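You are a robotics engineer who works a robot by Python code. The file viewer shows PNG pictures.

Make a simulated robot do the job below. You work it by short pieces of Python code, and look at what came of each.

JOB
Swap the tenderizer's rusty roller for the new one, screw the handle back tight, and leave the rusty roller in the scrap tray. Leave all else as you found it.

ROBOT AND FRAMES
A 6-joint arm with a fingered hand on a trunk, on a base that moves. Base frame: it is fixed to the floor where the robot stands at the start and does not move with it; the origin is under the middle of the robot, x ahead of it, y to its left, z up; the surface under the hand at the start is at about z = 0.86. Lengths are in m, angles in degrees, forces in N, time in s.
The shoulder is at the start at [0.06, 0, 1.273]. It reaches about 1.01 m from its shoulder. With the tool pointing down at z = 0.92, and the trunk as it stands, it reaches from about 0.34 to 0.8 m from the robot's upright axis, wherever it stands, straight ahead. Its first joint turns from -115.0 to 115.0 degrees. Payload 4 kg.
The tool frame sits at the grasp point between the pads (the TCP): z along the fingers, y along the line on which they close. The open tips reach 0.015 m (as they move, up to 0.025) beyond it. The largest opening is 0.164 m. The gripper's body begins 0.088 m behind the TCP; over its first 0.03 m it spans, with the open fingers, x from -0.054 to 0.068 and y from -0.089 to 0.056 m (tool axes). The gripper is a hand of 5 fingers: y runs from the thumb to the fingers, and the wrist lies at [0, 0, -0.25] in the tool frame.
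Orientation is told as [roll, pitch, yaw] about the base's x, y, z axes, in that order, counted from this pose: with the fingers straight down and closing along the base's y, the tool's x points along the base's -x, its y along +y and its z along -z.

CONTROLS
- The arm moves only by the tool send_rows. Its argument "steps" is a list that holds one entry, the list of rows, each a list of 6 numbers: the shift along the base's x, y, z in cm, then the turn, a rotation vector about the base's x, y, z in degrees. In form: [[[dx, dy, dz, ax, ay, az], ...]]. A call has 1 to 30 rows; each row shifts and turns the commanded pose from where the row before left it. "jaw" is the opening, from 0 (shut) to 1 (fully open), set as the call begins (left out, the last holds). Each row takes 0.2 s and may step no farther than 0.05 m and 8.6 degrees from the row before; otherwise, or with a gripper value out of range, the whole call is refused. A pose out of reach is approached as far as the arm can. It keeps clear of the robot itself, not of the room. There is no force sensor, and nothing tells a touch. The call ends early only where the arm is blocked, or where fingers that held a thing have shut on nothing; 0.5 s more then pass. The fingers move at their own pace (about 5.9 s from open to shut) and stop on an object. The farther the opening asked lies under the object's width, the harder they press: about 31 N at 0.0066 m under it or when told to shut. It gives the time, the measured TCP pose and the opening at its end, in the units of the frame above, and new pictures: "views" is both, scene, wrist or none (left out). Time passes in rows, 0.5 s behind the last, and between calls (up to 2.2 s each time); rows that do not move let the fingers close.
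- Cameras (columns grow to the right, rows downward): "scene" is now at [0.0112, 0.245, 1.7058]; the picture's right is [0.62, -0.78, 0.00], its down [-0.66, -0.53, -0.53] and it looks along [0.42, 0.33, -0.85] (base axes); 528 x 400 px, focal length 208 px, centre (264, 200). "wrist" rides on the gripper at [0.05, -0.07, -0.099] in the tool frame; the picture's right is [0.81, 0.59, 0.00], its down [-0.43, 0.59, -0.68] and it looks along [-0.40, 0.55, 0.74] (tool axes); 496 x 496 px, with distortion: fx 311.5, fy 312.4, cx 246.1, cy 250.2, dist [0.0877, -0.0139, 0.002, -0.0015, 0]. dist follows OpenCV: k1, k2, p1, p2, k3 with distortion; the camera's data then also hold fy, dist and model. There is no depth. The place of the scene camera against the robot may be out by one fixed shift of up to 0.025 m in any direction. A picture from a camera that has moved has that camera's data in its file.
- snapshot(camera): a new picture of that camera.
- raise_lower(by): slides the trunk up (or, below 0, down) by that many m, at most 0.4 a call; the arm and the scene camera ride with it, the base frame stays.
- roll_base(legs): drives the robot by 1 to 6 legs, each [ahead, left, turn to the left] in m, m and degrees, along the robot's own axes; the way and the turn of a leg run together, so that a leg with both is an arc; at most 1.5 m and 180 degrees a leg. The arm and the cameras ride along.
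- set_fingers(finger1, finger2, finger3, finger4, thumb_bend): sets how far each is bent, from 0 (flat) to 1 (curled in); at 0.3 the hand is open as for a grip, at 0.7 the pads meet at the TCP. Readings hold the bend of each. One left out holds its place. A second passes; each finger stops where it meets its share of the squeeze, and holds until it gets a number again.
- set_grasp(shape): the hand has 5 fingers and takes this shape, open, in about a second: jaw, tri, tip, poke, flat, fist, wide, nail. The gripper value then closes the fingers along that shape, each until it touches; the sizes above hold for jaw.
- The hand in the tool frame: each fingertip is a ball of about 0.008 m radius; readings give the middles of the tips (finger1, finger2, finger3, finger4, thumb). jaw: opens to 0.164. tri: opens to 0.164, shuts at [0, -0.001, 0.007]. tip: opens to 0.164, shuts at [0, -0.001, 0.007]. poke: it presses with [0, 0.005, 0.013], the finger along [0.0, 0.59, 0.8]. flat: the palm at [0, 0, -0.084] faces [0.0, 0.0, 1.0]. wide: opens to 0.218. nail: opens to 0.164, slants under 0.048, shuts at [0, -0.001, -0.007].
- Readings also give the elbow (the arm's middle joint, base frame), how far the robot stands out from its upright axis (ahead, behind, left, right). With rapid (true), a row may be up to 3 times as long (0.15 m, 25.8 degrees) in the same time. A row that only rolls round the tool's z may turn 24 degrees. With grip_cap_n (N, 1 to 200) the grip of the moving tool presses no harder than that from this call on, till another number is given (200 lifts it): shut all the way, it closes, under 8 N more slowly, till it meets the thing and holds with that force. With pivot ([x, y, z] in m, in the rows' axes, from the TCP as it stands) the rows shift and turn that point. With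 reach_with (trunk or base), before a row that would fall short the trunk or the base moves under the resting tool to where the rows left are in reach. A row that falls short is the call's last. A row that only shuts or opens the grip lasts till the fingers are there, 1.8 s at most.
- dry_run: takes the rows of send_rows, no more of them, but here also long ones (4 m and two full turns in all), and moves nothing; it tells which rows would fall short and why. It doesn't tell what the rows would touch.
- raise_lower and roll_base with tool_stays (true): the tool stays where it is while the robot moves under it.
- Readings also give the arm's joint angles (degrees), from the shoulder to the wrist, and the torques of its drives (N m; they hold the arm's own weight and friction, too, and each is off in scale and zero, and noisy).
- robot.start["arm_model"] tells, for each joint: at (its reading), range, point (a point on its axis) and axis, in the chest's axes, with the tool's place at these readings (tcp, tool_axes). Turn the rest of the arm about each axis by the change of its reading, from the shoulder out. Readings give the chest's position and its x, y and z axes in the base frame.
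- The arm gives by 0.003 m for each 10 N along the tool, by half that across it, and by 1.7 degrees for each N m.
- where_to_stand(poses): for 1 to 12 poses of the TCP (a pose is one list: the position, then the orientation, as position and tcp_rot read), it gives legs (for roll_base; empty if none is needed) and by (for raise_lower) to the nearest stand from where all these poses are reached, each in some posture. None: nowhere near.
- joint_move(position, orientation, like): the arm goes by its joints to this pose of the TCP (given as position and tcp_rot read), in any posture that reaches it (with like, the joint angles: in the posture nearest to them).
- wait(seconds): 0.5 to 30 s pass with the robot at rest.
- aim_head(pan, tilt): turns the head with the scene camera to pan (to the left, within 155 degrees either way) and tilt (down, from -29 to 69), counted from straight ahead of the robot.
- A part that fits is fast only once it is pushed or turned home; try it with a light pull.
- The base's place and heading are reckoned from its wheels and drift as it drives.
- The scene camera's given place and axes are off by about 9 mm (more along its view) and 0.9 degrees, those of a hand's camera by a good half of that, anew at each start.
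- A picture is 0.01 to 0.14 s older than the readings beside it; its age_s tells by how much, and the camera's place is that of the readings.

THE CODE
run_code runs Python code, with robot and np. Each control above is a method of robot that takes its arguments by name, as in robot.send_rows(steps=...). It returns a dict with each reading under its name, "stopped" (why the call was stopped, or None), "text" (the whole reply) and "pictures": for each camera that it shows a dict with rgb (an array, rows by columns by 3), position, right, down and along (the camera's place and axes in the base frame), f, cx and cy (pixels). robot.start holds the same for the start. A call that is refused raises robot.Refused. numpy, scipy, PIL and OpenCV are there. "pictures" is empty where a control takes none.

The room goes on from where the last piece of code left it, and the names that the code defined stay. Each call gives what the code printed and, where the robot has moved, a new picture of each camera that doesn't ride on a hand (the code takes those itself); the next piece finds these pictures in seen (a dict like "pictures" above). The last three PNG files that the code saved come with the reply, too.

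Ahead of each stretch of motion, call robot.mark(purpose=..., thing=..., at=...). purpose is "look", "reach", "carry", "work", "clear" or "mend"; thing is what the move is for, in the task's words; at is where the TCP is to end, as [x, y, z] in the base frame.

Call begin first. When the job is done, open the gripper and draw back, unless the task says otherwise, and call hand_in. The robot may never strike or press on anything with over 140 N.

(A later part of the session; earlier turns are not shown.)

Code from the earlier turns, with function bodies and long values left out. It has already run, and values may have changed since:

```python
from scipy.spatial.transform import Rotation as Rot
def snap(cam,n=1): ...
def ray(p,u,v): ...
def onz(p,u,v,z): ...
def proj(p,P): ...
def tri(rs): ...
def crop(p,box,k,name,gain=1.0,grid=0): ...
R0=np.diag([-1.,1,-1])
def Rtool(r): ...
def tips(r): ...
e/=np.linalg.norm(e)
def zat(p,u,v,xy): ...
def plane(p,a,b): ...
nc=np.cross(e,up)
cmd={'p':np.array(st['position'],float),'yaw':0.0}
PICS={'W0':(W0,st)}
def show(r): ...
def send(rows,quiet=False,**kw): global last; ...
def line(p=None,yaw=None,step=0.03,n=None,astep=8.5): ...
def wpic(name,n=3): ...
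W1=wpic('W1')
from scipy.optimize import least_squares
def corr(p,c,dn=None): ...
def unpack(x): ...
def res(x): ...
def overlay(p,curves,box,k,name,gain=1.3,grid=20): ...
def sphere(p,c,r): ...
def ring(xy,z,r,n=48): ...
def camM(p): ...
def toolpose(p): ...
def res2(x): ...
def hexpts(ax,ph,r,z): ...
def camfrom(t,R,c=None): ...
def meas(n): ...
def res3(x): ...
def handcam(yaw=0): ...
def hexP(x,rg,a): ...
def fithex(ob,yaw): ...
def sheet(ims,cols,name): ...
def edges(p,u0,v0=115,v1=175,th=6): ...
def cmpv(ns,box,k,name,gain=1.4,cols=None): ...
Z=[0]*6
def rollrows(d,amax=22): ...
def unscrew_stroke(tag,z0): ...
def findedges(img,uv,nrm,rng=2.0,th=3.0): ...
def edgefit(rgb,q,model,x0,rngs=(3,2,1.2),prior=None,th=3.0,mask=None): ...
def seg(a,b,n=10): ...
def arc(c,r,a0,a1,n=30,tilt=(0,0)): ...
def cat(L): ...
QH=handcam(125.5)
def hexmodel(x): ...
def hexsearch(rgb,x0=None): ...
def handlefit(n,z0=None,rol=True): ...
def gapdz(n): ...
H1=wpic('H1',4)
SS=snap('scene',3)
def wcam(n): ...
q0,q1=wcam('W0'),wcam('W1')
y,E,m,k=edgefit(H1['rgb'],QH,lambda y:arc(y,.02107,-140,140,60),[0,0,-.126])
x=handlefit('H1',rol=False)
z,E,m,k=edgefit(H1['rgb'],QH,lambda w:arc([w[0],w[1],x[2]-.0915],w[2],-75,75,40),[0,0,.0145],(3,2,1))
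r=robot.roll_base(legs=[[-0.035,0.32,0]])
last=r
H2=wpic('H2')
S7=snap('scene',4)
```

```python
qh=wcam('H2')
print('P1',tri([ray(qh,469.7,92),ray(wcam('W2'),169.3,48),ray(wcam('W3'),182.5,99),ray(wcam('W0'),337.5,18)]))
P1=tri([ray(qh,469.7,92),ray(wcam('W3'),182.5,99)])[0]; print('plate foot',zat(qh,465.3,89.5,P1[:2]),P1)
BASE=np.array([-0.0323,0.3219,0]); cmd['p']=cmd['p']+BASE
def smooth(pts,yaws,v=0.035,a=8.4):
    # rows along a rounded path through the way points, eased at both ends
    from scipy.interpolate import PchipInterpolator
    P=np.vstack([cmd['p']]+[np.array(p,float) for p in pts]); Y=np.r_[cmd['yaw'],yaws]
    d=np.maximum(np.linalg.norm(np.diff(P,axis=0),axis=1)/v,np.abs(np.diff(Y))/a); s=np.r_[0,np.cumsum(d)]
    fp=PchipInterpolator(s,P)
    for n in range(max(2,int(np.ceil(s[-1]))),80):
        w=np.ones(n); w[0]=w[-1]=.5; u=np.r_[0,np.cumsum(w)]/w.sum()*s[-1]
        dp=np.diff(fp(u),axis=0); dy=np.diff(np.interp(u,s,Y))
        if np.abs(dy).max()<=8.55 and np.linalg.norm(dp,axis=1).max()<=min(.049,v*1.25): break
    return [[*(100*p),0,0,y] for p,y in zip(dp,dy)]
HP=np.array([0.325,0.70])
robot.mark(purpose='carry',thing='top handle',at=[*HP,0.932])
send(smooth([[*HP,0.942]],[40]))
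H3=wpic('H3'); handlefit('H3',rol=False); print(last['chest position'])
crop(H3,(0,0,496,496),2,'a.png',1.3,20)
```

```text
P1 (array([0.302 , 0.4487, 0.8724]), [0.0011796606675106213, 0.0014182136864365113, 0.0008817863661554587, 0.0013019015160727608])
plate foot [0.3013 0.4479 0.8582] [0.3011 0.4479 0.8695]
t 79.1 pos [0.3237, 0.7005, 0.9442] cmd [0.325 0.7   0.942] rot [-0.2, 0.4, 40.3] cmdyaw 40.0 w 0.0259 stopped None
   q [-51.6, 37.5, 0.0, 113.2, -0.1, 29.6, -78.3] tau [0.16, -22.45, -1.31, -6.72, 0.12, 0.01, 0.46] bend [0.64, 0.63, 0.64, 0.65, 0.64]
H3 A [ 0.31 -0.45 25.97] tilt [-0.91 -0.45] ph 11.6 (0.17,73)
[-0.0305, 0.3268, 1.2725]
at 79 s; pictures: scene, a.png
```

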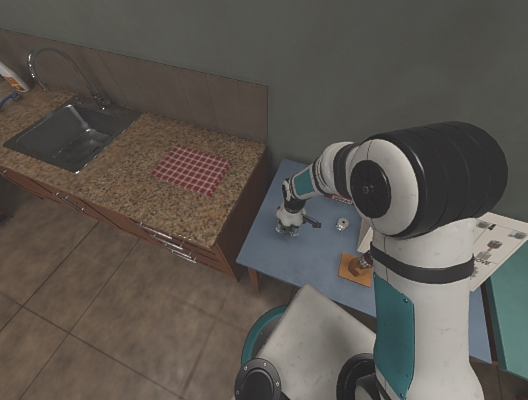

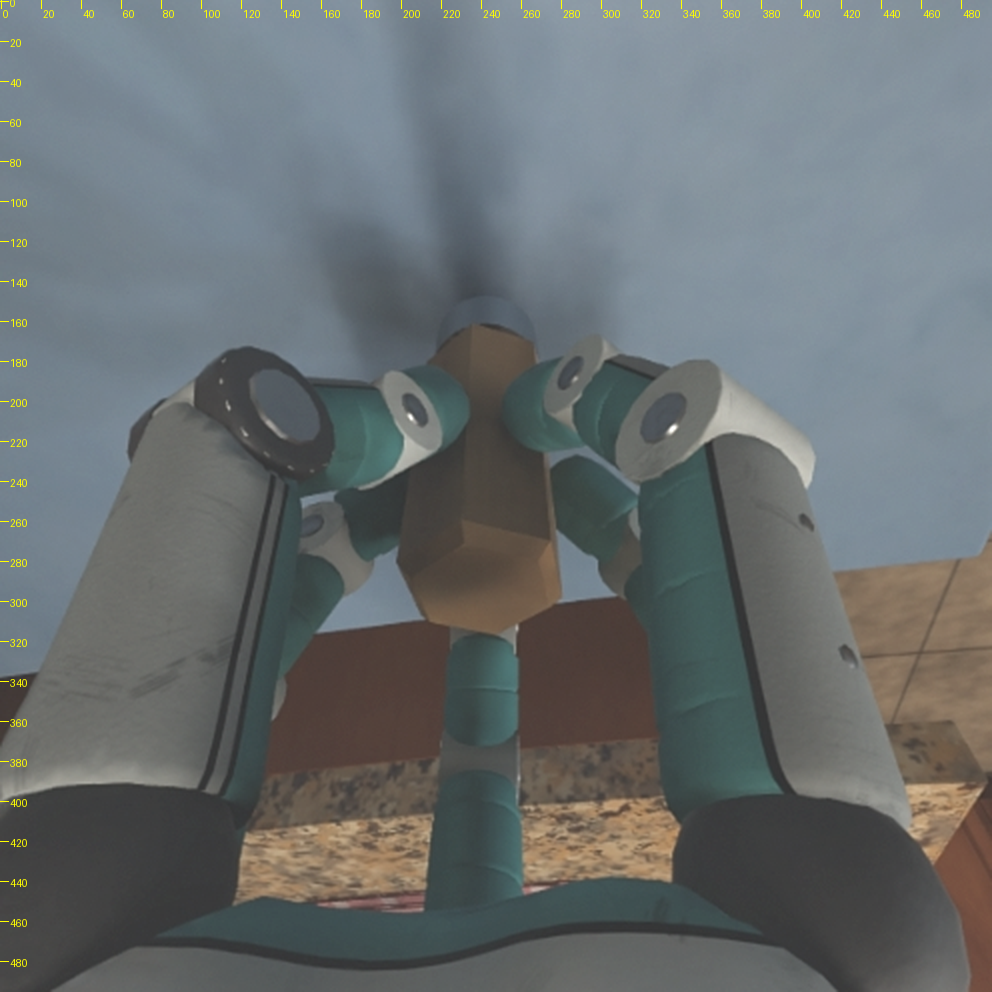

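```python
q2,q3=wcam('H2'),wcam('H3')
def refine(rgb,uvs,nrm,rng=3):
    uvs=np.array(uvs,float); E,ok=findedges(rgb.astype(float),uvs,np.tile(np.array(nrm)/np.linalg.norm(nrm),(len(uvs),1)),rng); return E[ok]
E2=refine(H2['rgb'],np.linspace((117,10),(165,122),12),(1,-.43)); E3=refine(H3['rgb'],list(np.linspace((165,316),(205,311),5))+list(np.linspace((285,301),(320,297),5))+list(np.linspace((425,284),(475,278),5)),(.1,1))
for z in (.855,.86,.865,.87):
    A2=np.array([onz(q2,*e,z)[:2] for e in E2]); A3=np.array([onz(q3,*e,z)[:2] for e in E3])
    f2=np.polyfit(A2[:,0],A2[:,1],1); f3=np.polyfit(A3[:,0],A3[:,1],1); print(z,f2[0],f3[0],np.polyval(f2,.3)-np.polyval(f3,.3))
```

```text
0.855 0.3034893327720251 0.3027538282710832 -0.0019942757466692163
0.86 0.30348933277202517 0.3027538282710815 0.002883735021451894
0.865 0.3034893327720269 0.30275382827108105 0.007761745789572894
0.87 0.3034893327720249 0.30275382827108727 0.01263975655769256
at 79 s; pictures: none, as the robot has not moved
```

```python
send([[0,0,-1.0,0,0,0],[0,0,-.6,0,0,0],[0,0,-.4,0,0,0]])
H4=wpic('H4'); handlefit('H4',rol=False); print(toolpose(H4)[0],toolpose(H3)[0])
cmpv(['H3','H4'],(170,90,310,330),4,'a.png',1.8)
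```

```text
t 79.9 pos [0.3238, 0.7007, 0.9244] cmd [0.325 0.7   0.922] rot [-0.2, 0.3, 40.5] cmdyaw 40.0 w 0.0266 stopped None
   q [-51.6, 40.1, 0.0, 112.5, -0.1, 27.6, -78.5] tau [-0.41, -22.6, -1.42, -6.01, 0.23, 0.12, 0.54] bend [0.64, 0.63, 0.64, 0.65, 0.64]
H4 A [ 0.27 -0.48 26.07] tilt [-1.07 -0.39] ph 11.6 (0.17,73)
[0.3234 0.7    0.926 ] [0.3234 0.7004 0.9445]
at 80 s; pictures: scene, a.png
```

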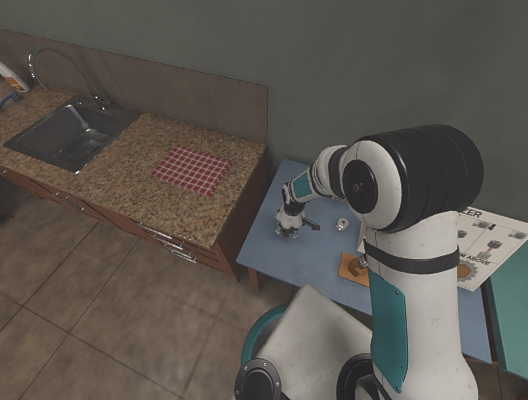

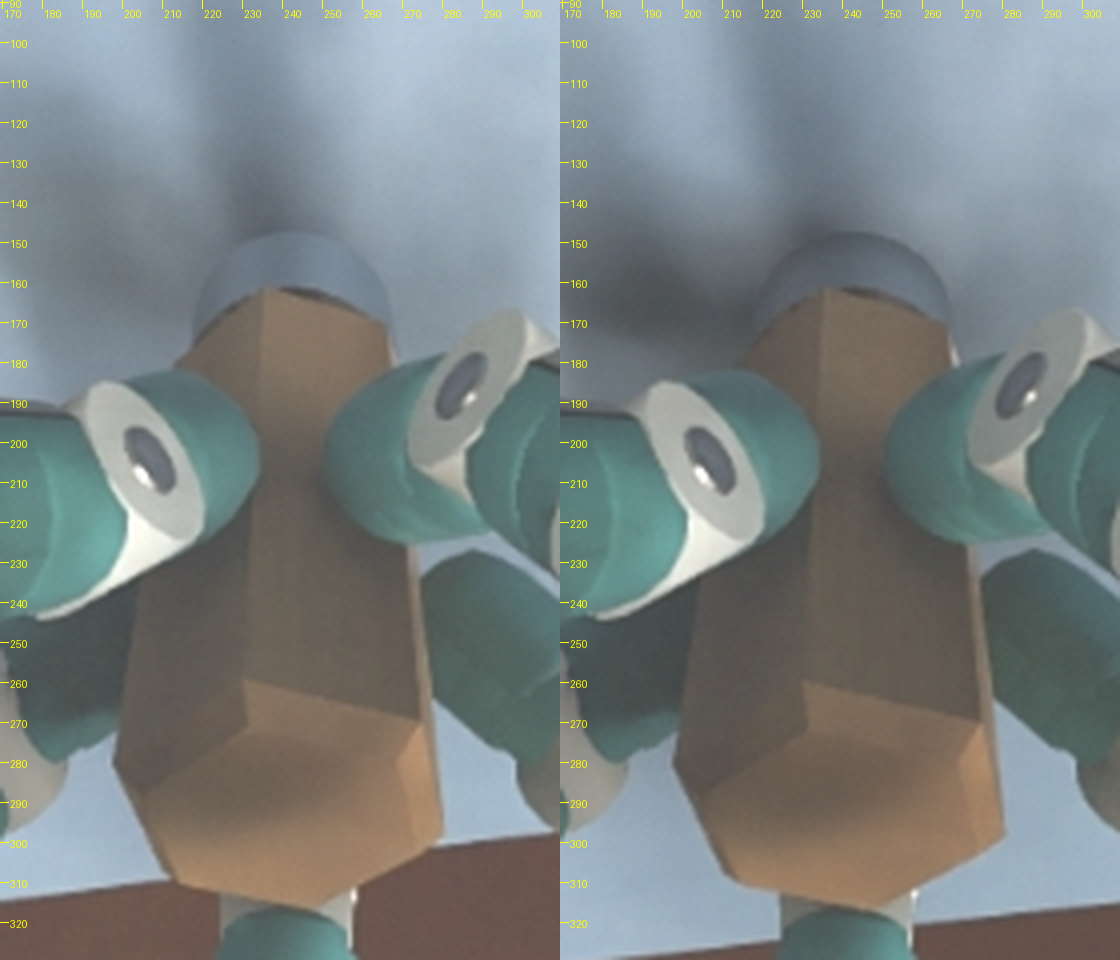

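```python
send([[0,0,-.15,0,0,0]])
H5=wpic('H5'); handlefit('H5',rol=False); print(toolpose(H5)[0])
for p in (H3,H4,H5): print(edges(p,290,290,330),edges(p,242,140,170))
```

```text
t 80.5 pos [0.3235, 0.7005, 0.9241] cmd [0.325  0.7    0.9205] rot [-0.1, 0.2, 40.5] cmdyaw 40.0 w 0.0266 stopped None
   q [-51.6, 40.1, 0.0, 112.6, -0.1, 27.4, -78.6] tau [-0.79, -19.79, -1.27, -4.76, 0.22, 0.2, 0.54] bend [0.64, 0.63, 0.64, 0.65, 0.64]
H5 A [ 0.44 -0.46 26.27] tilt [-0.88 -0.39] ph 11.5 (0.15,70)
[0.3232 0.6998 0.9257]
[(299.57, 68)] [(147.51, 8), (161.54, 24), (163.2, 17)]
[(317.18, 46)] [(147.46, 14), (161.54, 15), (163.33, 14)]
[(317.2, 48)] [(147.69, 9), (161.54, 17), (163.5, 13)]
at 80 s; pictures: scene
```

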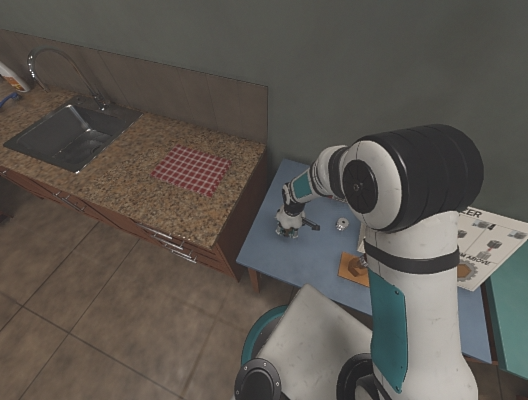

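```python
robot.mark(purpose='clear',thing='top handle',at=[*HP,1.0])
send([Z]*1+[[0,0,.15,0,0,0]],jaw=0.30)
H6=wpic('H6'); xH=handlefit('H6',rol=False)
crop(H6,(150,90,330,340),4,'b.png',1.6,20)
if abs(xH[0])<.004 and abs(xH[1])<.004 and last['width']>.04:
    robot.mark(purpose='reach',thing='top roller',at=[0.365,0.407,1.063])
    send(smooth([[*HP,1.0],[0.338,0.60,1.115],[0.365,0.407,1.13]],[22,-10,-60],v=.04),jaw=0.45)
    T1=wpic('T1',4); crop(T1,(0,0,496,496),2,'a.png',1.3,20); crop(T1,(185,20,300,220),6,'c.png',1.3,10)
```

```text
t 82.2 pos [0.3235, 0.6996, 0.9238] cmd [0.325 0.7   0.922] rot [-0.2, 0.3, 40.5] cmdyaw 40.0 w 0.0498 stopped None
   q [-51.5, 40.2, 0.0, 112.6, -0.1, 27.4, -78.6] tau [0.37, -22.59, -1.39, -5.77, 0.25, 0.13, 0.48] bend [0.58, 0.58, 0.58, 0.58, 0.58]
H6 A [ 0.01 -0.01 27.03] tilt [-0.44 -0.12] ph 11.9 (0.15,74)
t 85.2 pos [0.3624, 0.4053, 1.1338] cmd [0.365 0.407 1.13 ] rot [0.2, 0.6, -59.9] cmdyaw -60.0 w 0.0737 stopped None
   q [-12.8, -3.3, 0.0, 135.7, 0.8, 47.6, -17.6] tau [-0.5, -10.21, -1.38, -9.29, 0.15, 0.13, 0.51] bend [0.52, 0.52, 0.52, 0.52, 0.52]
at 85 s; pictures: scene, b.png, a.png, c.png
```

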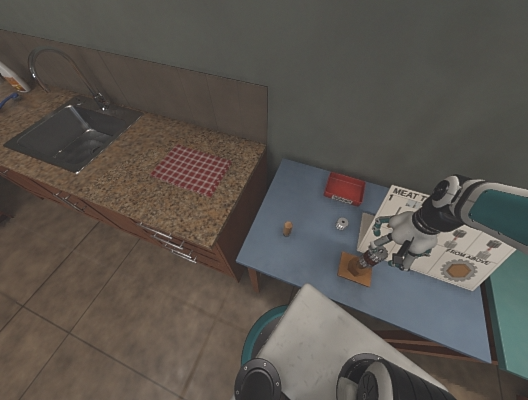

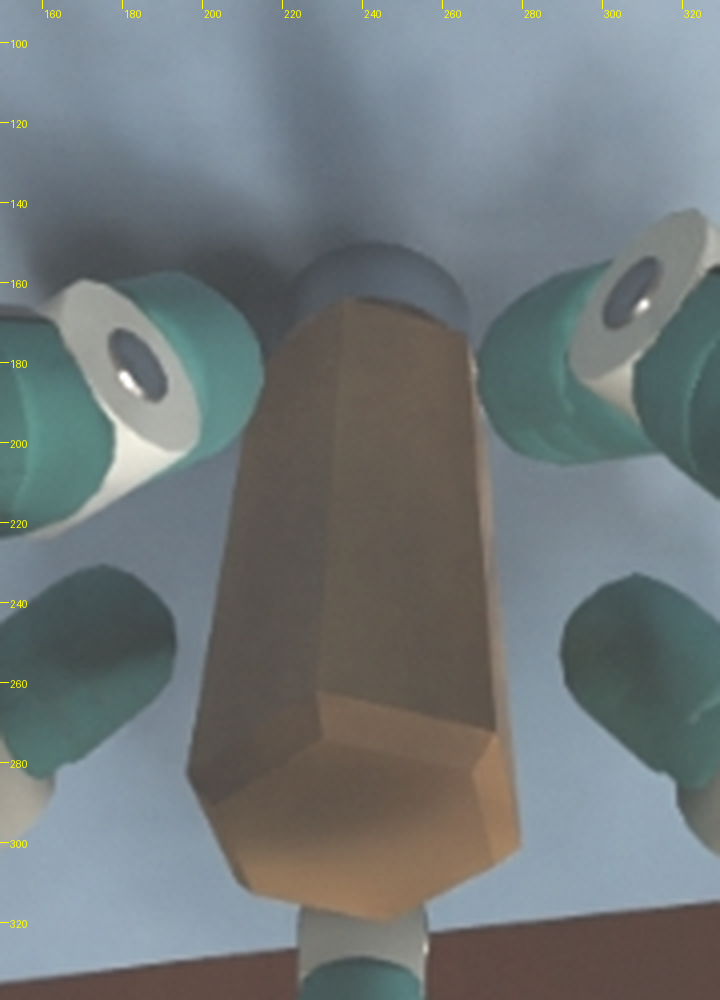

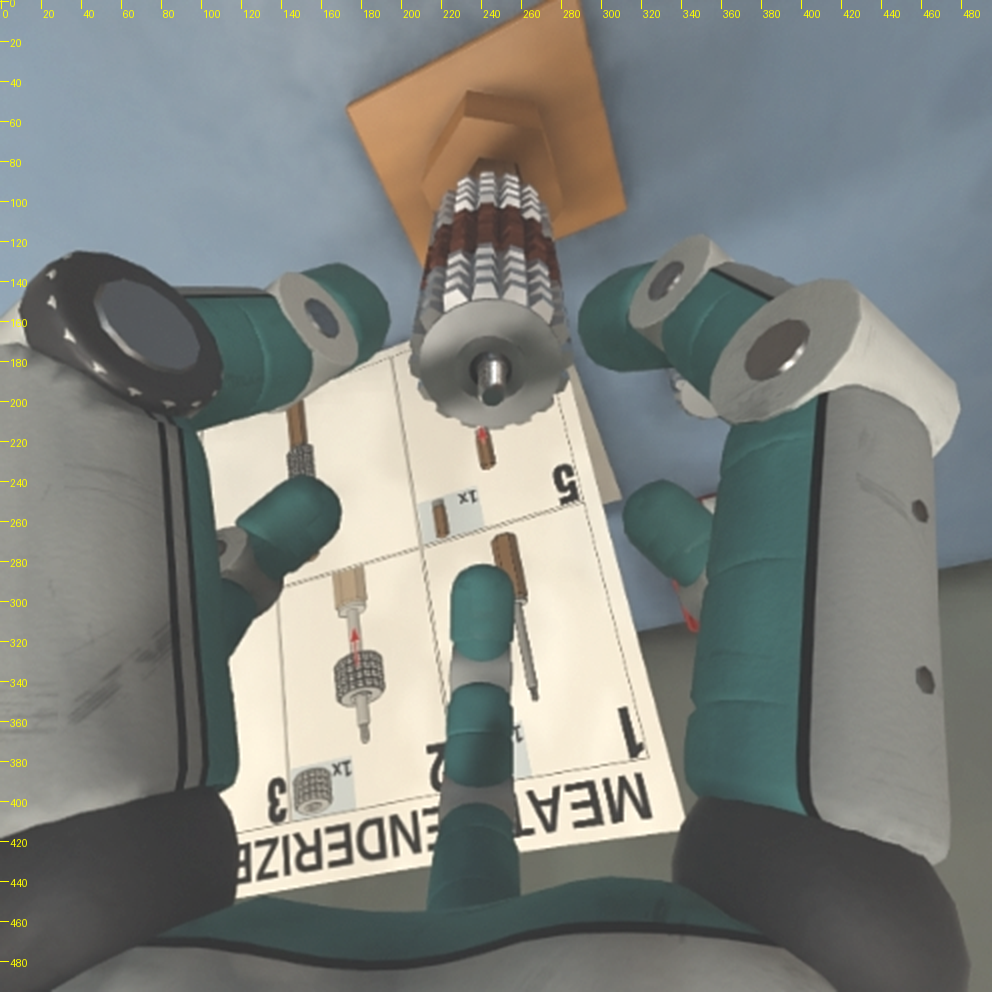

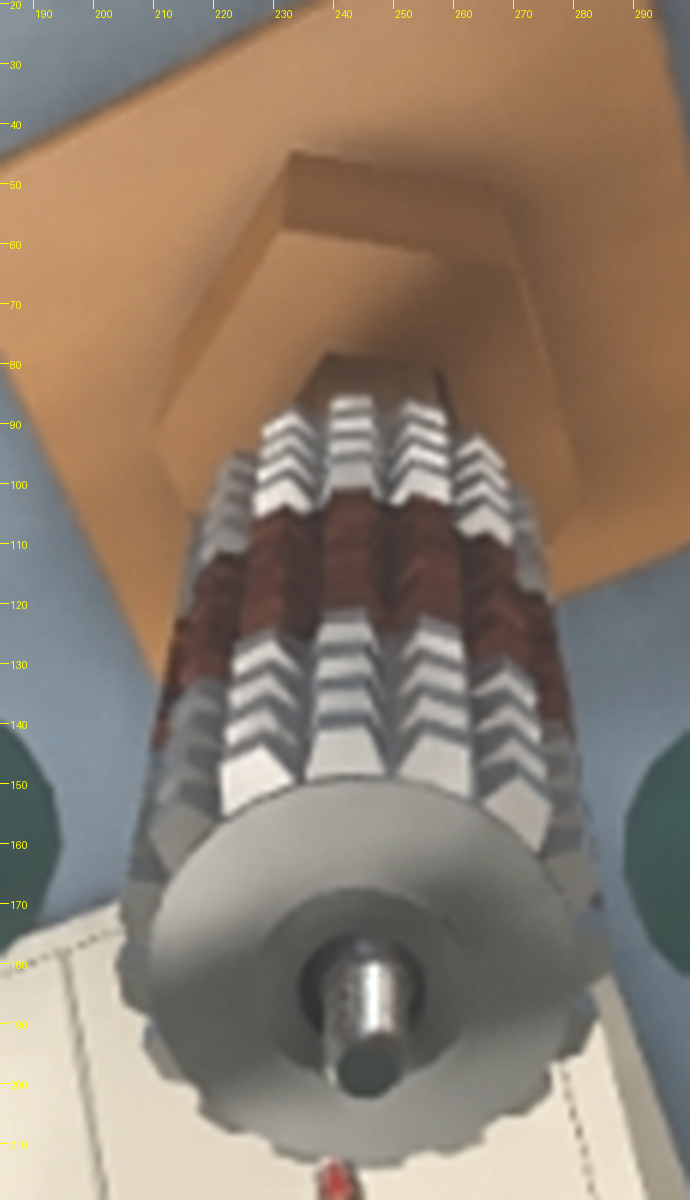

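```python
RH=Rot.from_euler('z',125.5,degrees=True).as_matrix()@R0
def h2b(n,v):  # vector in the hand frame (QH) -> base axes
    return meas(n)[1]@RH.T@np.array(v)
def rollerfit(n,y0,a=110,rng=(3,2,1),tilt=(0,0)):
    y,E,m,k=edgefit(PICS[n][0]['rgb'],QH,lambda y:arc(y,.02107,-a,a,60,tilt),y0,rng); print(n,'roller',y*1000,round(m,2),k); return y
y=rollerfit('T1',onz(QH,245,182.5,-.0595))
z,E,m,k=edgefit(T1['rgb'],QH,lambda w:arc([w[0],w[1],y[2]+.0133],.004,80,280,40),onz(QH,246,197,y[2]+.0133)[:2],(2,1.5,1)); print('stud',z*1000,m,k)
print('base offs',h2b('T1',y)*1000,'abs',meas('T1')[0]+h2b('T1',y),meas('T1')[0],Rot.from_matrix(meas('T1')[1]@R0).as_euler('xyz',degrees=True))
for R_ in (.0235,.0245):
  print([round(zat(QH,243,v,[y[0]+R_,y[1]])[2]-y[2],4) for v in (120.5,100.7,85.3)])
print([round(zat(QH,u,v,[y[0]+.0208,y[1]])[2]-y[2],4) for u,v in ((235,125),(250,125),(237,105),(249,104))])
# boss as a check of the tilt
f=lambda w:np.concatenate([proj(QH,[w[0]+.0333*np.cos(w[3]+np.radians(a)),w[1]+.0333*np.sin(w[3]+np.radians(a)),w[2]])[0]-uv for a,uv in ((0,(231,57.3)),(-60,(270,63.5)),(60,(210,91)),(-120,(281.5,102)))])
s=least_squares(f,[0,0,-.21,.4],x_scale=.001); print(s.x,s.fun,meas('T1')[0]+h2b('T1',s.x[:3]))
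print('outer radius',[np.linalg.norm(onz(QH,u,v,y[2]-.005)[:2]-y[:2]) for u,v in ((203.7,180),(286,178),(245,214))])
qT=wcam('T1'); print('card top-left',tri([ray(qT,342,414),ray(q1,353,394.5)]),onz(qT,310,249,.86), 'P2,P4',onz(qT,172,52,.872),onz(qT,313,103.5,.872),onz(q1,169.7,50,.872),onz(q1,315,79,.872))
A=np.array([0.438,0.432,.86]); o,d=ray(qT,342,414); print(o+d*((A-o)@nc)/(d@nc),o+d*((A-o)@e)/(d@e))
```

```text
T1 roller [ -5.5158  -1.0357 -60.1215] 0.14 45
stud [-6.159  -1.2712] 0.18550344580943792 33
base offs [  5.4725   1.1481 -60.1234] abs [0.3681 0.4062 1.0736] [0.3626 0.405  1.1337] [  0.209    0.5829 -59.9315]
[np.float64(-0.0317), np.float64(-0.0658), np.float64(-0.0985)]
[np.float64(-0.0291), np.float64(-0.0627), np.float64(-0.095)]
[np.float64(-0.03), np.float64(-0.0322), np.float64(-0.0638), np.float64(-0.0682)]
[-0.0057  0.0002 -0.2093  0.3914] [ 0.253  -0.2831 -0.2792 -0.1482  0.096   0.2595 -0.0733  0.2095] [0.3679 0.4065 0.9244]
outer radius [np.float64(0.025253628137825737), np.float64(0.024420869659824162), np.float64(0.026405275631667044)]
card top-left (array([0.4677, 0.4511, 1.1683]), [0.002658538262823759, 0.0026585382628238566]) [0.6274 0.4871 0.86  ] P2,P4 [0.338  0.3361 0.872 ] [0.3977 0.4772 0.872 ] [0.3369 0.3366 0.872 ] [0.395  0.4775 0.872 ]
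[0.5775 0.4726 1.1264] [0.5449 0.4666 1.1381]
at 85 s; pictures: none, as the robot has not moved
```

```python
robot.mark(purpose='reach',thing='top roller',at=[0.368,0.406,1.063])
send(smooth([[0.3705,0.4082,1.10],[0.3707,0.4082,1.0595]],[-60,-60],v=.025))
T2=wpic('T2',4)
y=rollerfit('T2',[0,0,.0105],a=180,rng=(6,3,2,1)); print(h2b('T2',y)*1000)
q=dict(QH);q['rgb']=T2['rgb']; overlay(q,[(arc(y,.02107,-180,180,60)[0],'red')],(110,60,380,340),4,'a.png')
```

```text
t 86.4 pos [0.3687, 0.4067, 1.0617] cmd [0.3707 0.4082 1.0595] rot [0.0, 0.5, -59.9] cmdyaw -60.0 w 0.0737 stopped None
   q [-13.2, 7.2, 0.0, 137.3, 0.7, 35.5, -17.4] tau [0.23, -12.61, -1.19, -7.48, 0.2, 0.07, 0.48] bend [0.52, 0.52, 0.52, 0.52, 0.52]
T2 roller [ 1.9054  1.8102 13.5088] 0.26 36
[-2.0212 -1.7257 13.503 ]
at 86 s; pictures: scene, a.png
```

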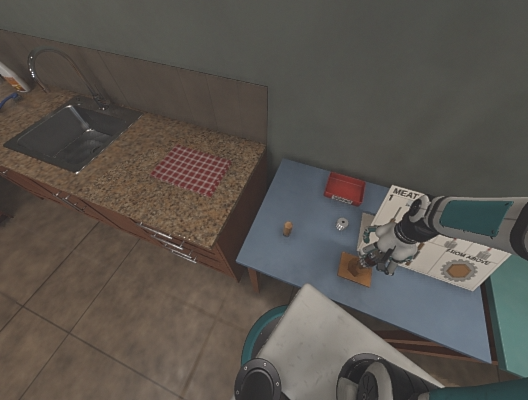

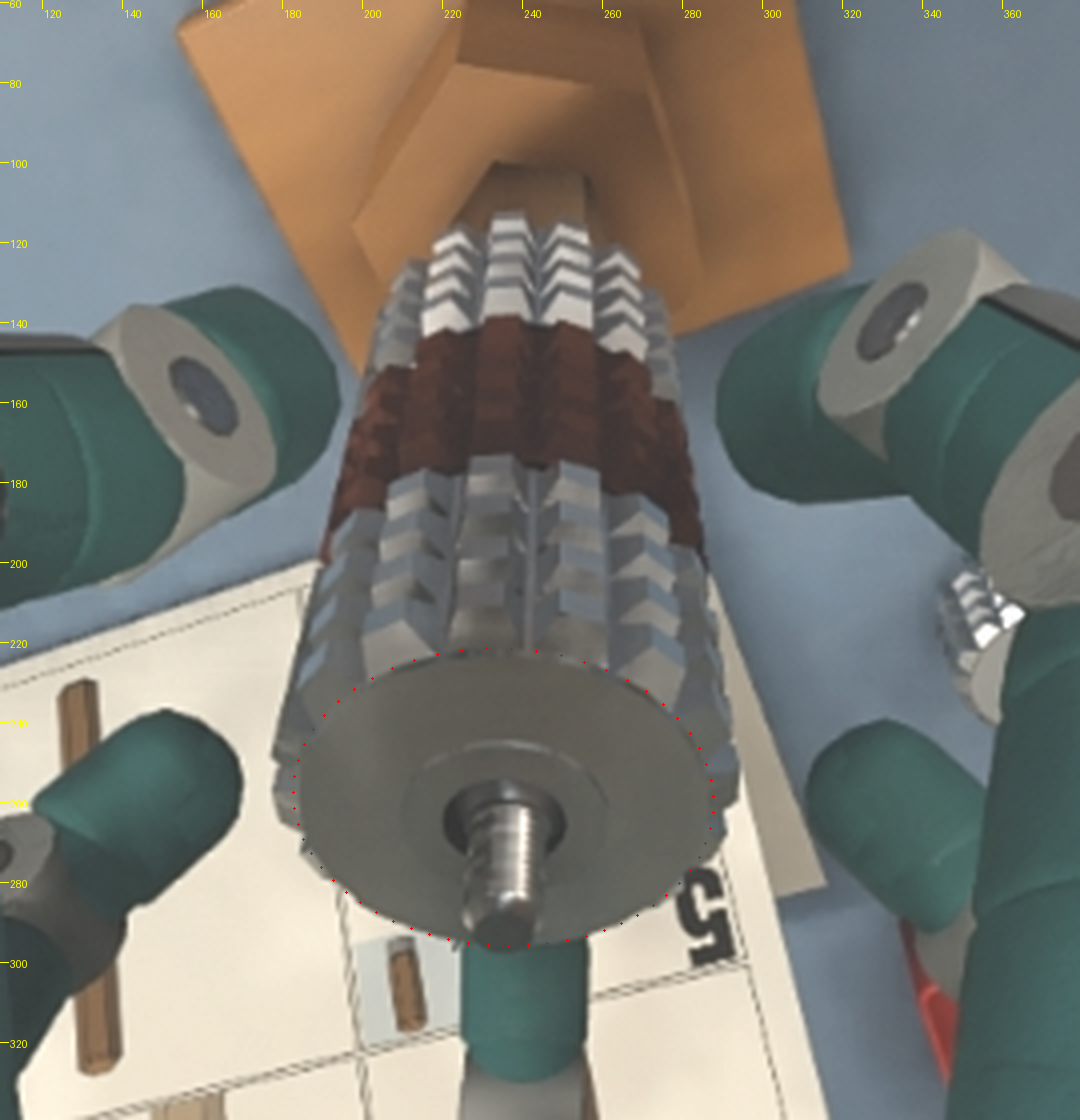

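```python
send(line([0.3690,0.4064,1.0618])+[Z],jaw=0.0,grip_cap_n=14)
T3=wpic('T3',4); print(last['fingertips'])
def tipcentre(r):
    T=np.array(r['fingertips']); A_=np.c_[2*T[:,:2],np.ones(5)]; s=np.linalg.lstsq(A_,(T[:,:2]**2).sum(1),rcond=None)[0]
    c=np.array([s[0],s[1],T[:,2].mean()]); print('tip centre hand',(RH@c*1000).round(2),'base',(Rtool(r)@c*1000).round(2),'r',round(1000*np.sqrt(s[2]+s[0]**2+s[1]**2),2)); return RH@c
tipcentre(last)
y=rollerfit('T3',[0,0,.0115],a=180,rng=(6,3,2,1)); print(h2b('T3',y)*1000)
q=dict(QH);q['rgb']=T3['rgb']; overlay(q,[(arc(y,.02107,-180,180,60)[0],'red')],(110,60,380,340),4,'a.png')
```

```text
t 87.3 pos [0.3667, 0.4042, 1.0629] cmd [0.369  0.4064 1.0618] rot [0.1, 0.5, -59.9] cmdyaw -60.0 w 0.0553 stopped None
   q [-13.0, 6.7, 0.0, 137.5, 0.7, 35.7, -17.6] tau [0.04, -12.52, -1.16, -7.62, 0.15, 0.14, 0.52] bend [0.57, 0.56, 0.57, 0.56, 0.57]
[[0.0324, -0.0114, 0.0072], [0.0225, 0.0301, 0.0056], [-0.0205, 0.0295, 0.0067], [-0.0358, -0.0117, 0.0057], [-0.0003, -0.0353, 0.0071]]
tip centre hand [-1.14  0.24 -6.46] base [ 1.1  -0.29 -6.47] r 36.19
T3 roller [ 1.107   0.1704 11.196 ] 0.26 39
[-1.0997 -0.1559 11.1969]
at 87 s; pictures: scene, a.png
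```

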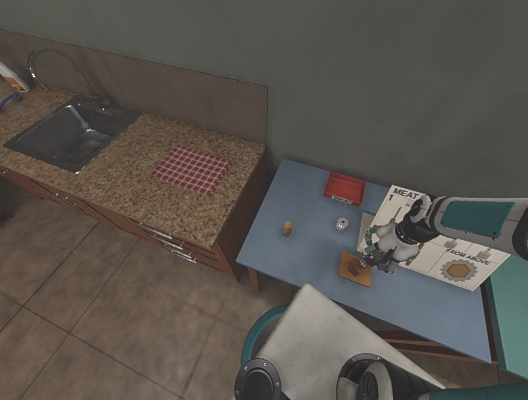

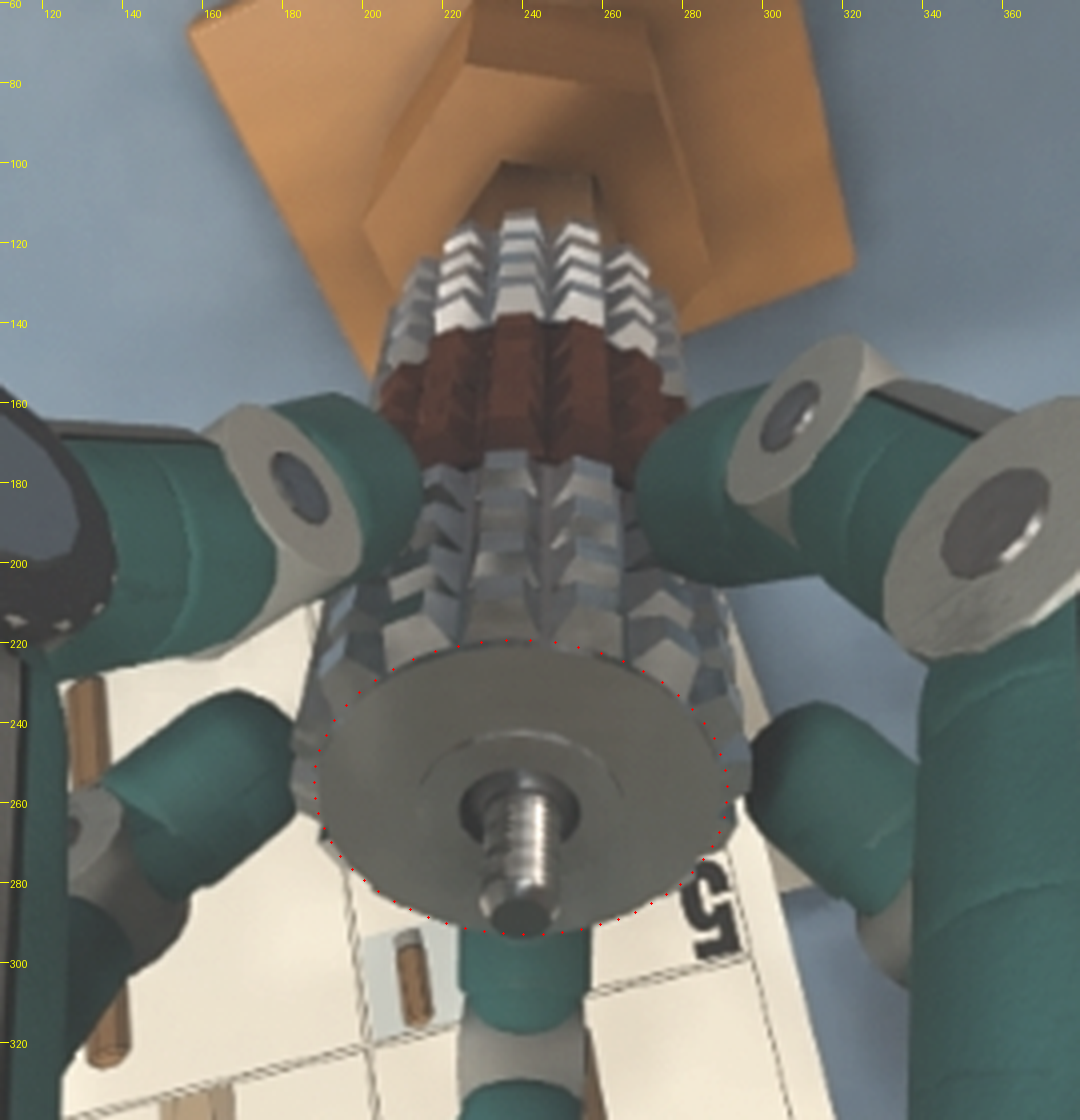

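```python
send([Z])
T4=wpic('T4',4); print(last['fingertips']); tipcentre(last)
y=rollerfit('T4',[0,0,.0115],a=180,rng=(6,3,2,1)); print(h2b('T4',y)*1000)
q=dict(QH);q['rgb']=T4['rgb']; overlay(q,[(arc(y,.02107,-180,180,60)[0],'red')],(110,60,380,340),4,'a.png')
```

```text
t 88.2 pos [0.3668, 0.4044, 1.0628] cmd [0.369  0.4064 1.0618] rot [0.1, 0.4, -60.0] cmdyaw -60.0 w 0.0485 stopped None
   q [-13.0, 6.7, 0.0, 137.5, 0.7, 35.7, -17.5] tau [0.49, -12.57, -1.34, -7.52, 0.24, 0.09, 0.46] bend [0.59, 0.59, 0.58, 0.59, 0.58]
[[0.0295, -0.0091, 0.0061], [0.0177, 0.0244, 0.006], [-0.0187, 0.0257, 0.0059], [-0.0306, -0.0099, 0.0057], [0.0, -0.0311, 0.0056]]
tip centre hand [-0.36  0.82 -5.86] base [ 0.26 -0.81 -5.87] r 31.22
T4 roller [ 1.1521  0.4064 11.1332] 0.25 35
[-1.1727 -0.3765 11.1321]
at 88 s; pictures: scene, a.png
```

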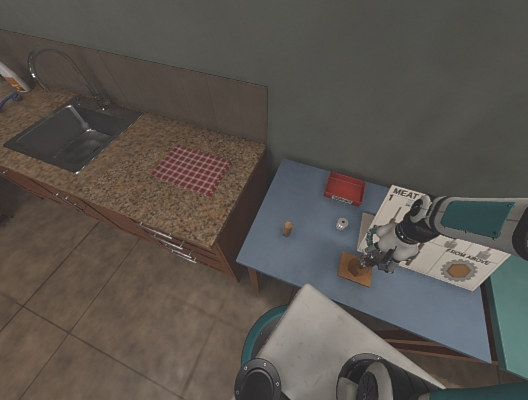

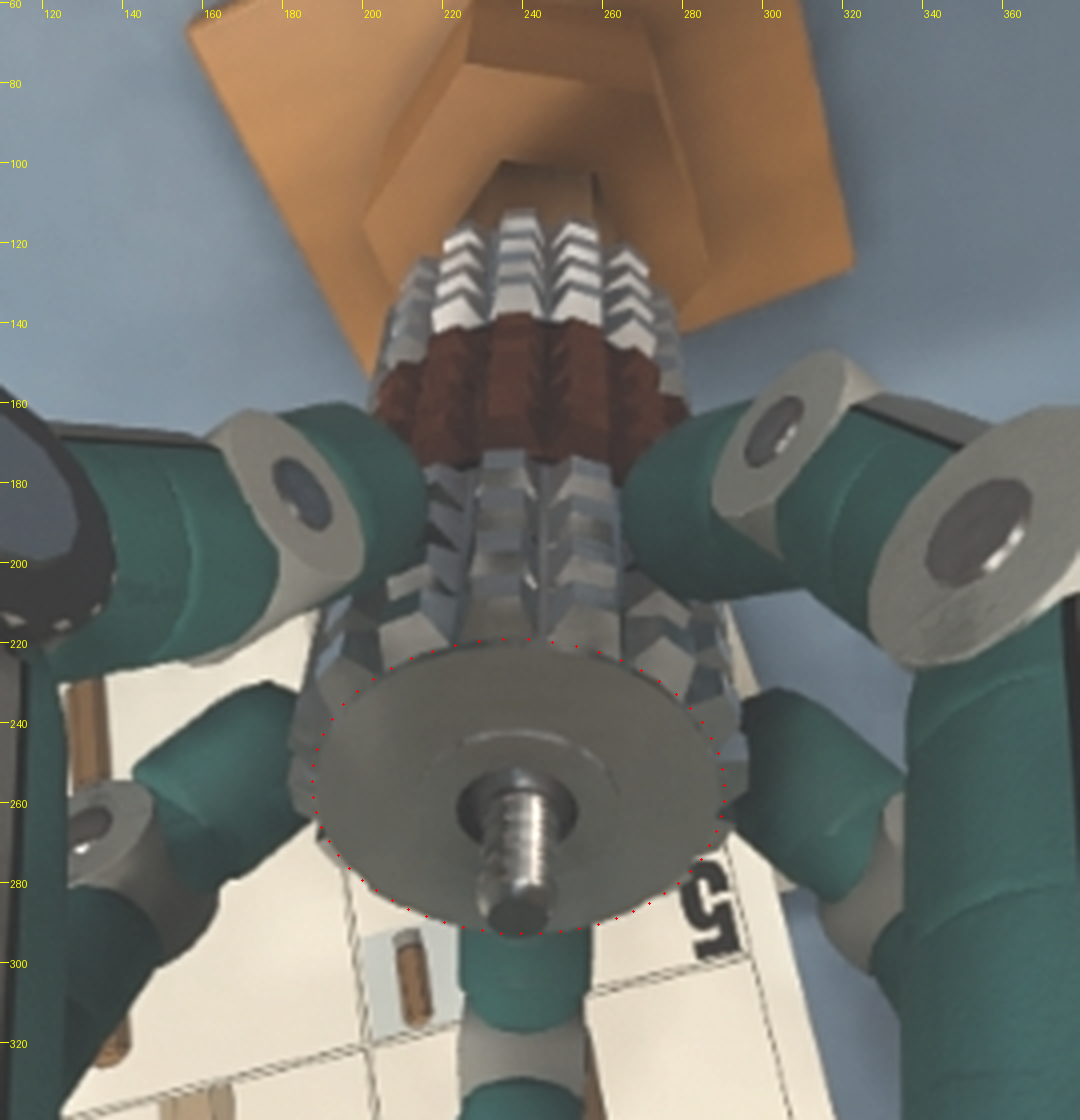

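```python
RP=np.array([0.345,0.565])
robot.mark(purpose='carry',thing='top roller',at=[*RP,0.882])
send([[0,0,d,0,0,0] for d in (.4,.8,1.0,1.0,1.2,1.3,1.3)])
T5=wpic('T5',4); tipcentre(last)
y=rollerfit('T5',[0,0,.0115],a=180,rng=(3,2,1))
cmpv(['T4','T5'],(170,40,310,310),5,'a.png')
```

```text
t 90.2 pos [0.3683, 0.4059, 1.1337] cmd [0.369  0.4064 1.1318] rot [0.0, 0.5, -59.9] cmdyaw -60.0 w 0.0468 stopped None
   q [-13.0, -2.7, 0.0, 134.8, 0.6, 47.8, -17.3] tau [0.35, -11.22, -1.23, -9.48, 0.23, 0.17, 0.44] bend [0.6, 0.6, 0.59, 0.59, 0.59]
tip centre hand [-0.93  1.2  -5.86] base [ 0.79 -1.23 -5.87] r 29.44
T5 roller [ 0.7916  0.7159 11.4936] 0.28 40
at 90 s; pictures: scene, a.png
```

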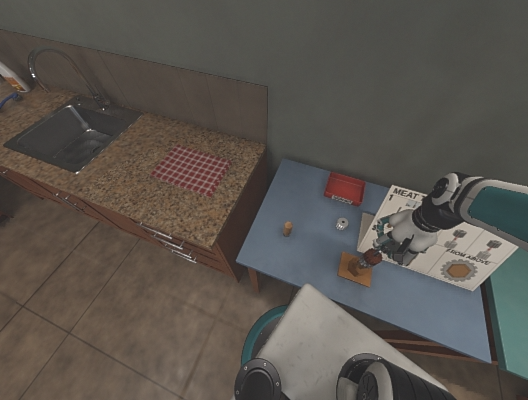

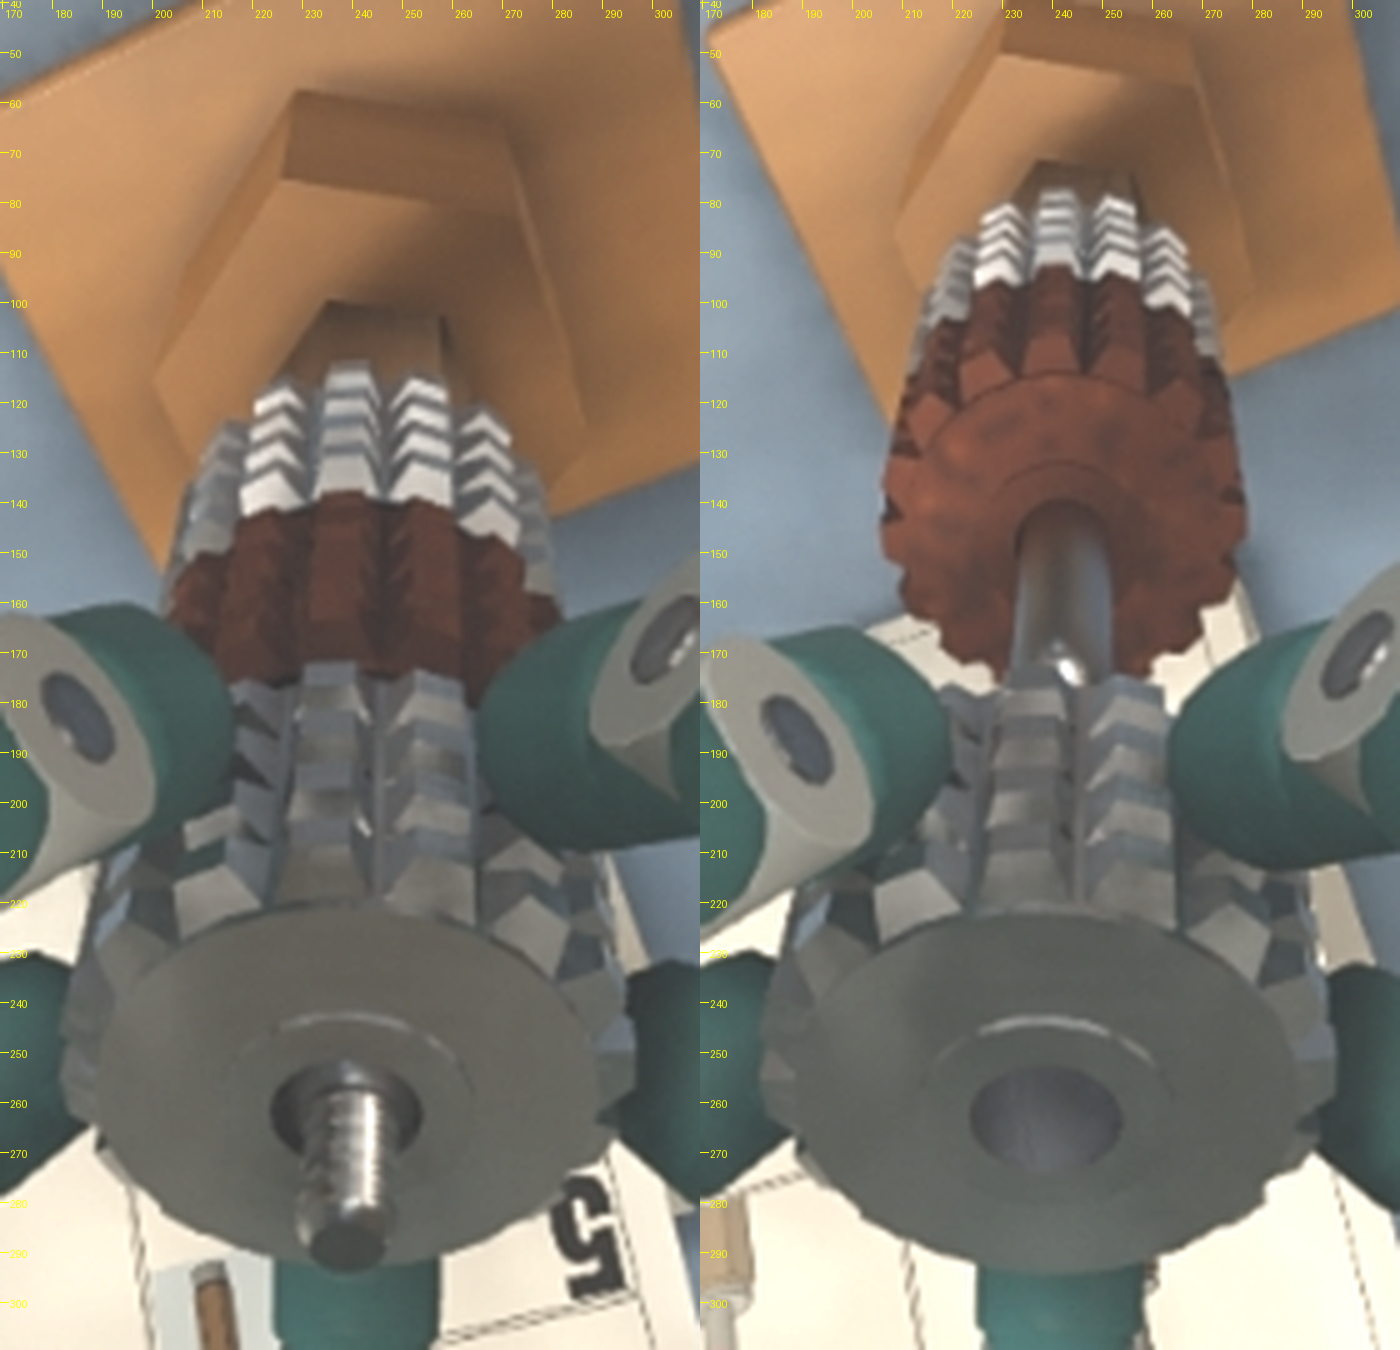

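```python
send(smooth([[0.354,0.51,1.115],[*RP,1.02],[*RP,0.892]],[-60,-60,-60],v=.04)+[[0,0,-.7,0,0,0],[0,0,-.45,0,0,0]])
T6=wpic('T6',4); tipcentre(last); print(toolpose(T6)[0])
y=rollerfit('T6',[0,0,.0115],a=180,rng=(3,2,1))
crop(T6,(0,0,496,496),2,'a.png',1.3,20)
```

```text
t 93.0 pos [0.3441, 0.5629, 0.8848] cmd [0.345  0.565  0.8805] rot [0.0, 0.1, -59.9] cmdyaw -60.0 w 0.0466 stopped None
   q [-36.8, 40.2, 0.0, 125.7, 1.1, 14.0, 5.8] tau [-0.42, -17.8, -1.05, -4.81, 0.27, -0.2, 0.56] bend [0.6, 0.6, 0.59, 0.59, 0.59]
tip centre hand [-0.87  0.71 -5.94] base [ 0.8  -0.78 -5.94] r 29.32
[0.3422 0.5644 0.8847]
T6 roller [ 0.5059  0.6491 11.429 ] 0.28 47
at 93 s; pictures: scene, a.png
```

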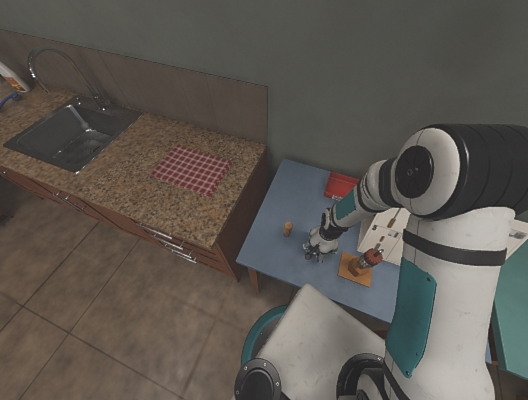

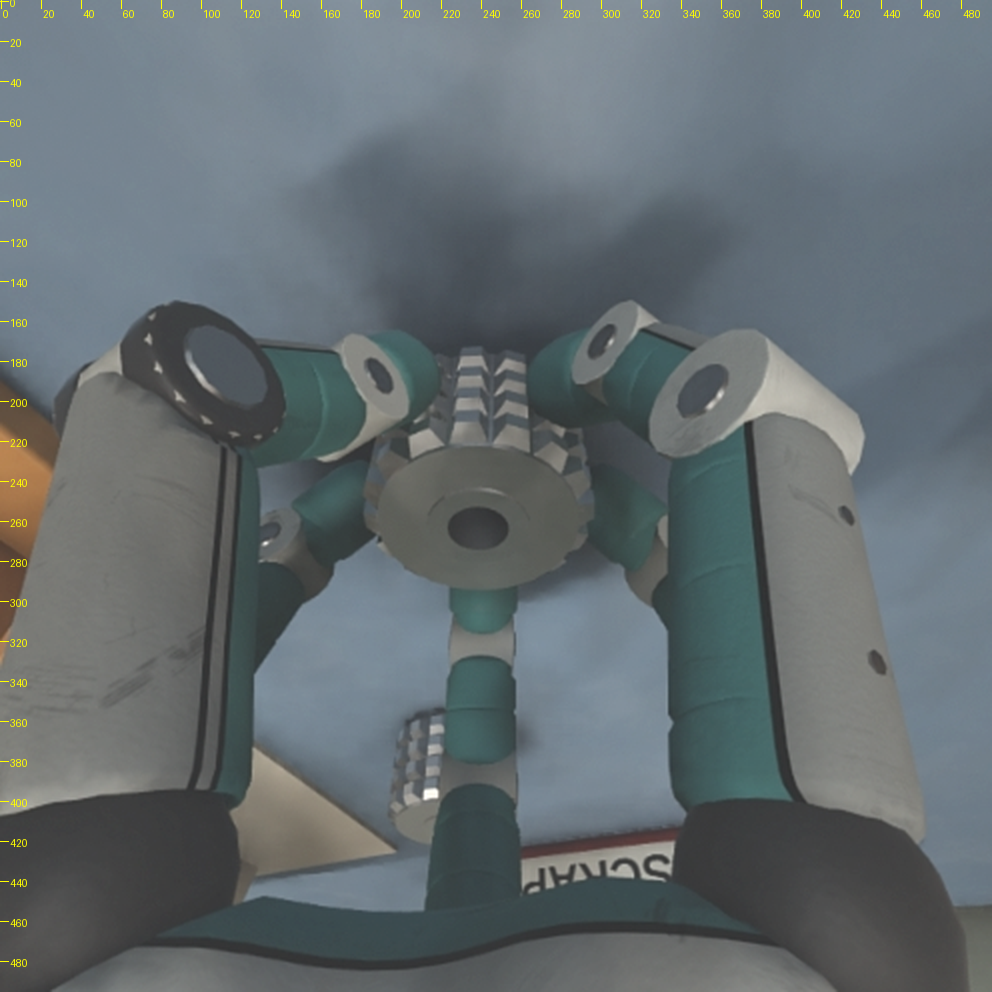

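```python
robot.mark(purpose='clear',thing='top roller',at=[*RP,0.95])
send([Z]*1+[[0,0,.1,0,0,0]],jaw=0.44)
T7=wpic('T7',4); y7=rollerfit('T7',[0,0,.0115],a=180,rng=(4,3,2,1)); RPC=cmd['p'].copy()
AX2=np.array([0.3690,0.4064])
robot.mark(purpose='reach',thing='rusty roller',at=[0.367,0.405,1.03])
send(smooth([[*RP,1.0],[0.353,0.52,1.105],[*AX2,1.128]],[-60,-60,-60],v=.04))
T8=wpic('T8',4)
def studfit(n,z0,xy=(0,0),rng=(3,2,1.5,1)):
    z,E,m,k=edgefit(PICS[n][0]['rgb'],QH,lambda w:arc([w[0],w[1],z0],.004,80,280,40),xy,rng); print(n,'stud',z*1000,'z',round(z0*1000,1),round(m,2),k); return np.r_[z,z0]
zt=meas('T8')[0][2]
y=rollerfit('T8',[0,0,1.040-zt],a=70,rng=(3,2,1)); s=studfit('T8',1.0868-zt); print(h2b('T8',s)*1000)
q=dict(QH);q['rgb']=T8['rgb']; overlay(q,[(arc(y,.02107,-180,180,60)[0],'yellow'),(arc(s,.004,-180,180,30)[0],'red')],(180,40,310,230),6,'a.png')
```

```text
t 94.8 pos [0.3439, 0.5636, 0.8831] cmd [0.345  0.565  0.8815] rot [0.0, 0.1, -59.7] cmdyaw -60.0 w 0.0714 stopped None
   q [-36.9, 40.2, 0.0, 125.6, 1.0, 14.1, 5.9] tau [-0.28, -20.41, -1.29, -4.19, 0.12, 0.15, 0.55] bend [0.53, 0.53, 0.53, 0.52, 0.53]
T7 roller [ 0.287   1.1788 11.8337] 0.28 46
t 97.4 pos [0.3651, 0.4064, 1.1306] cmd [0.369  0.4064 1.128 ] rot [0.1, 0.1, -59.7] cmdyaw -60.0 w 0.0714 stopped None
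   q [-13.1, -2.6, 0.0, 135.3, 0.4, 47.4, -17.2] tau [-0.32, -10.63, -1.07, -8.9, 0.12, 0.1, 0.53] bend [0.53, 0.53, 0.53, 0.52, 0.53]
T8 roller [ -12.5797    0.4446 -130.9237] 0.29 25
T8 stud [-2.0776 -0.4605] z -44.4 0.4 25
[  2.1168   0.4009 -44.3698]
at 97 s; pictures: scene, a.png
```

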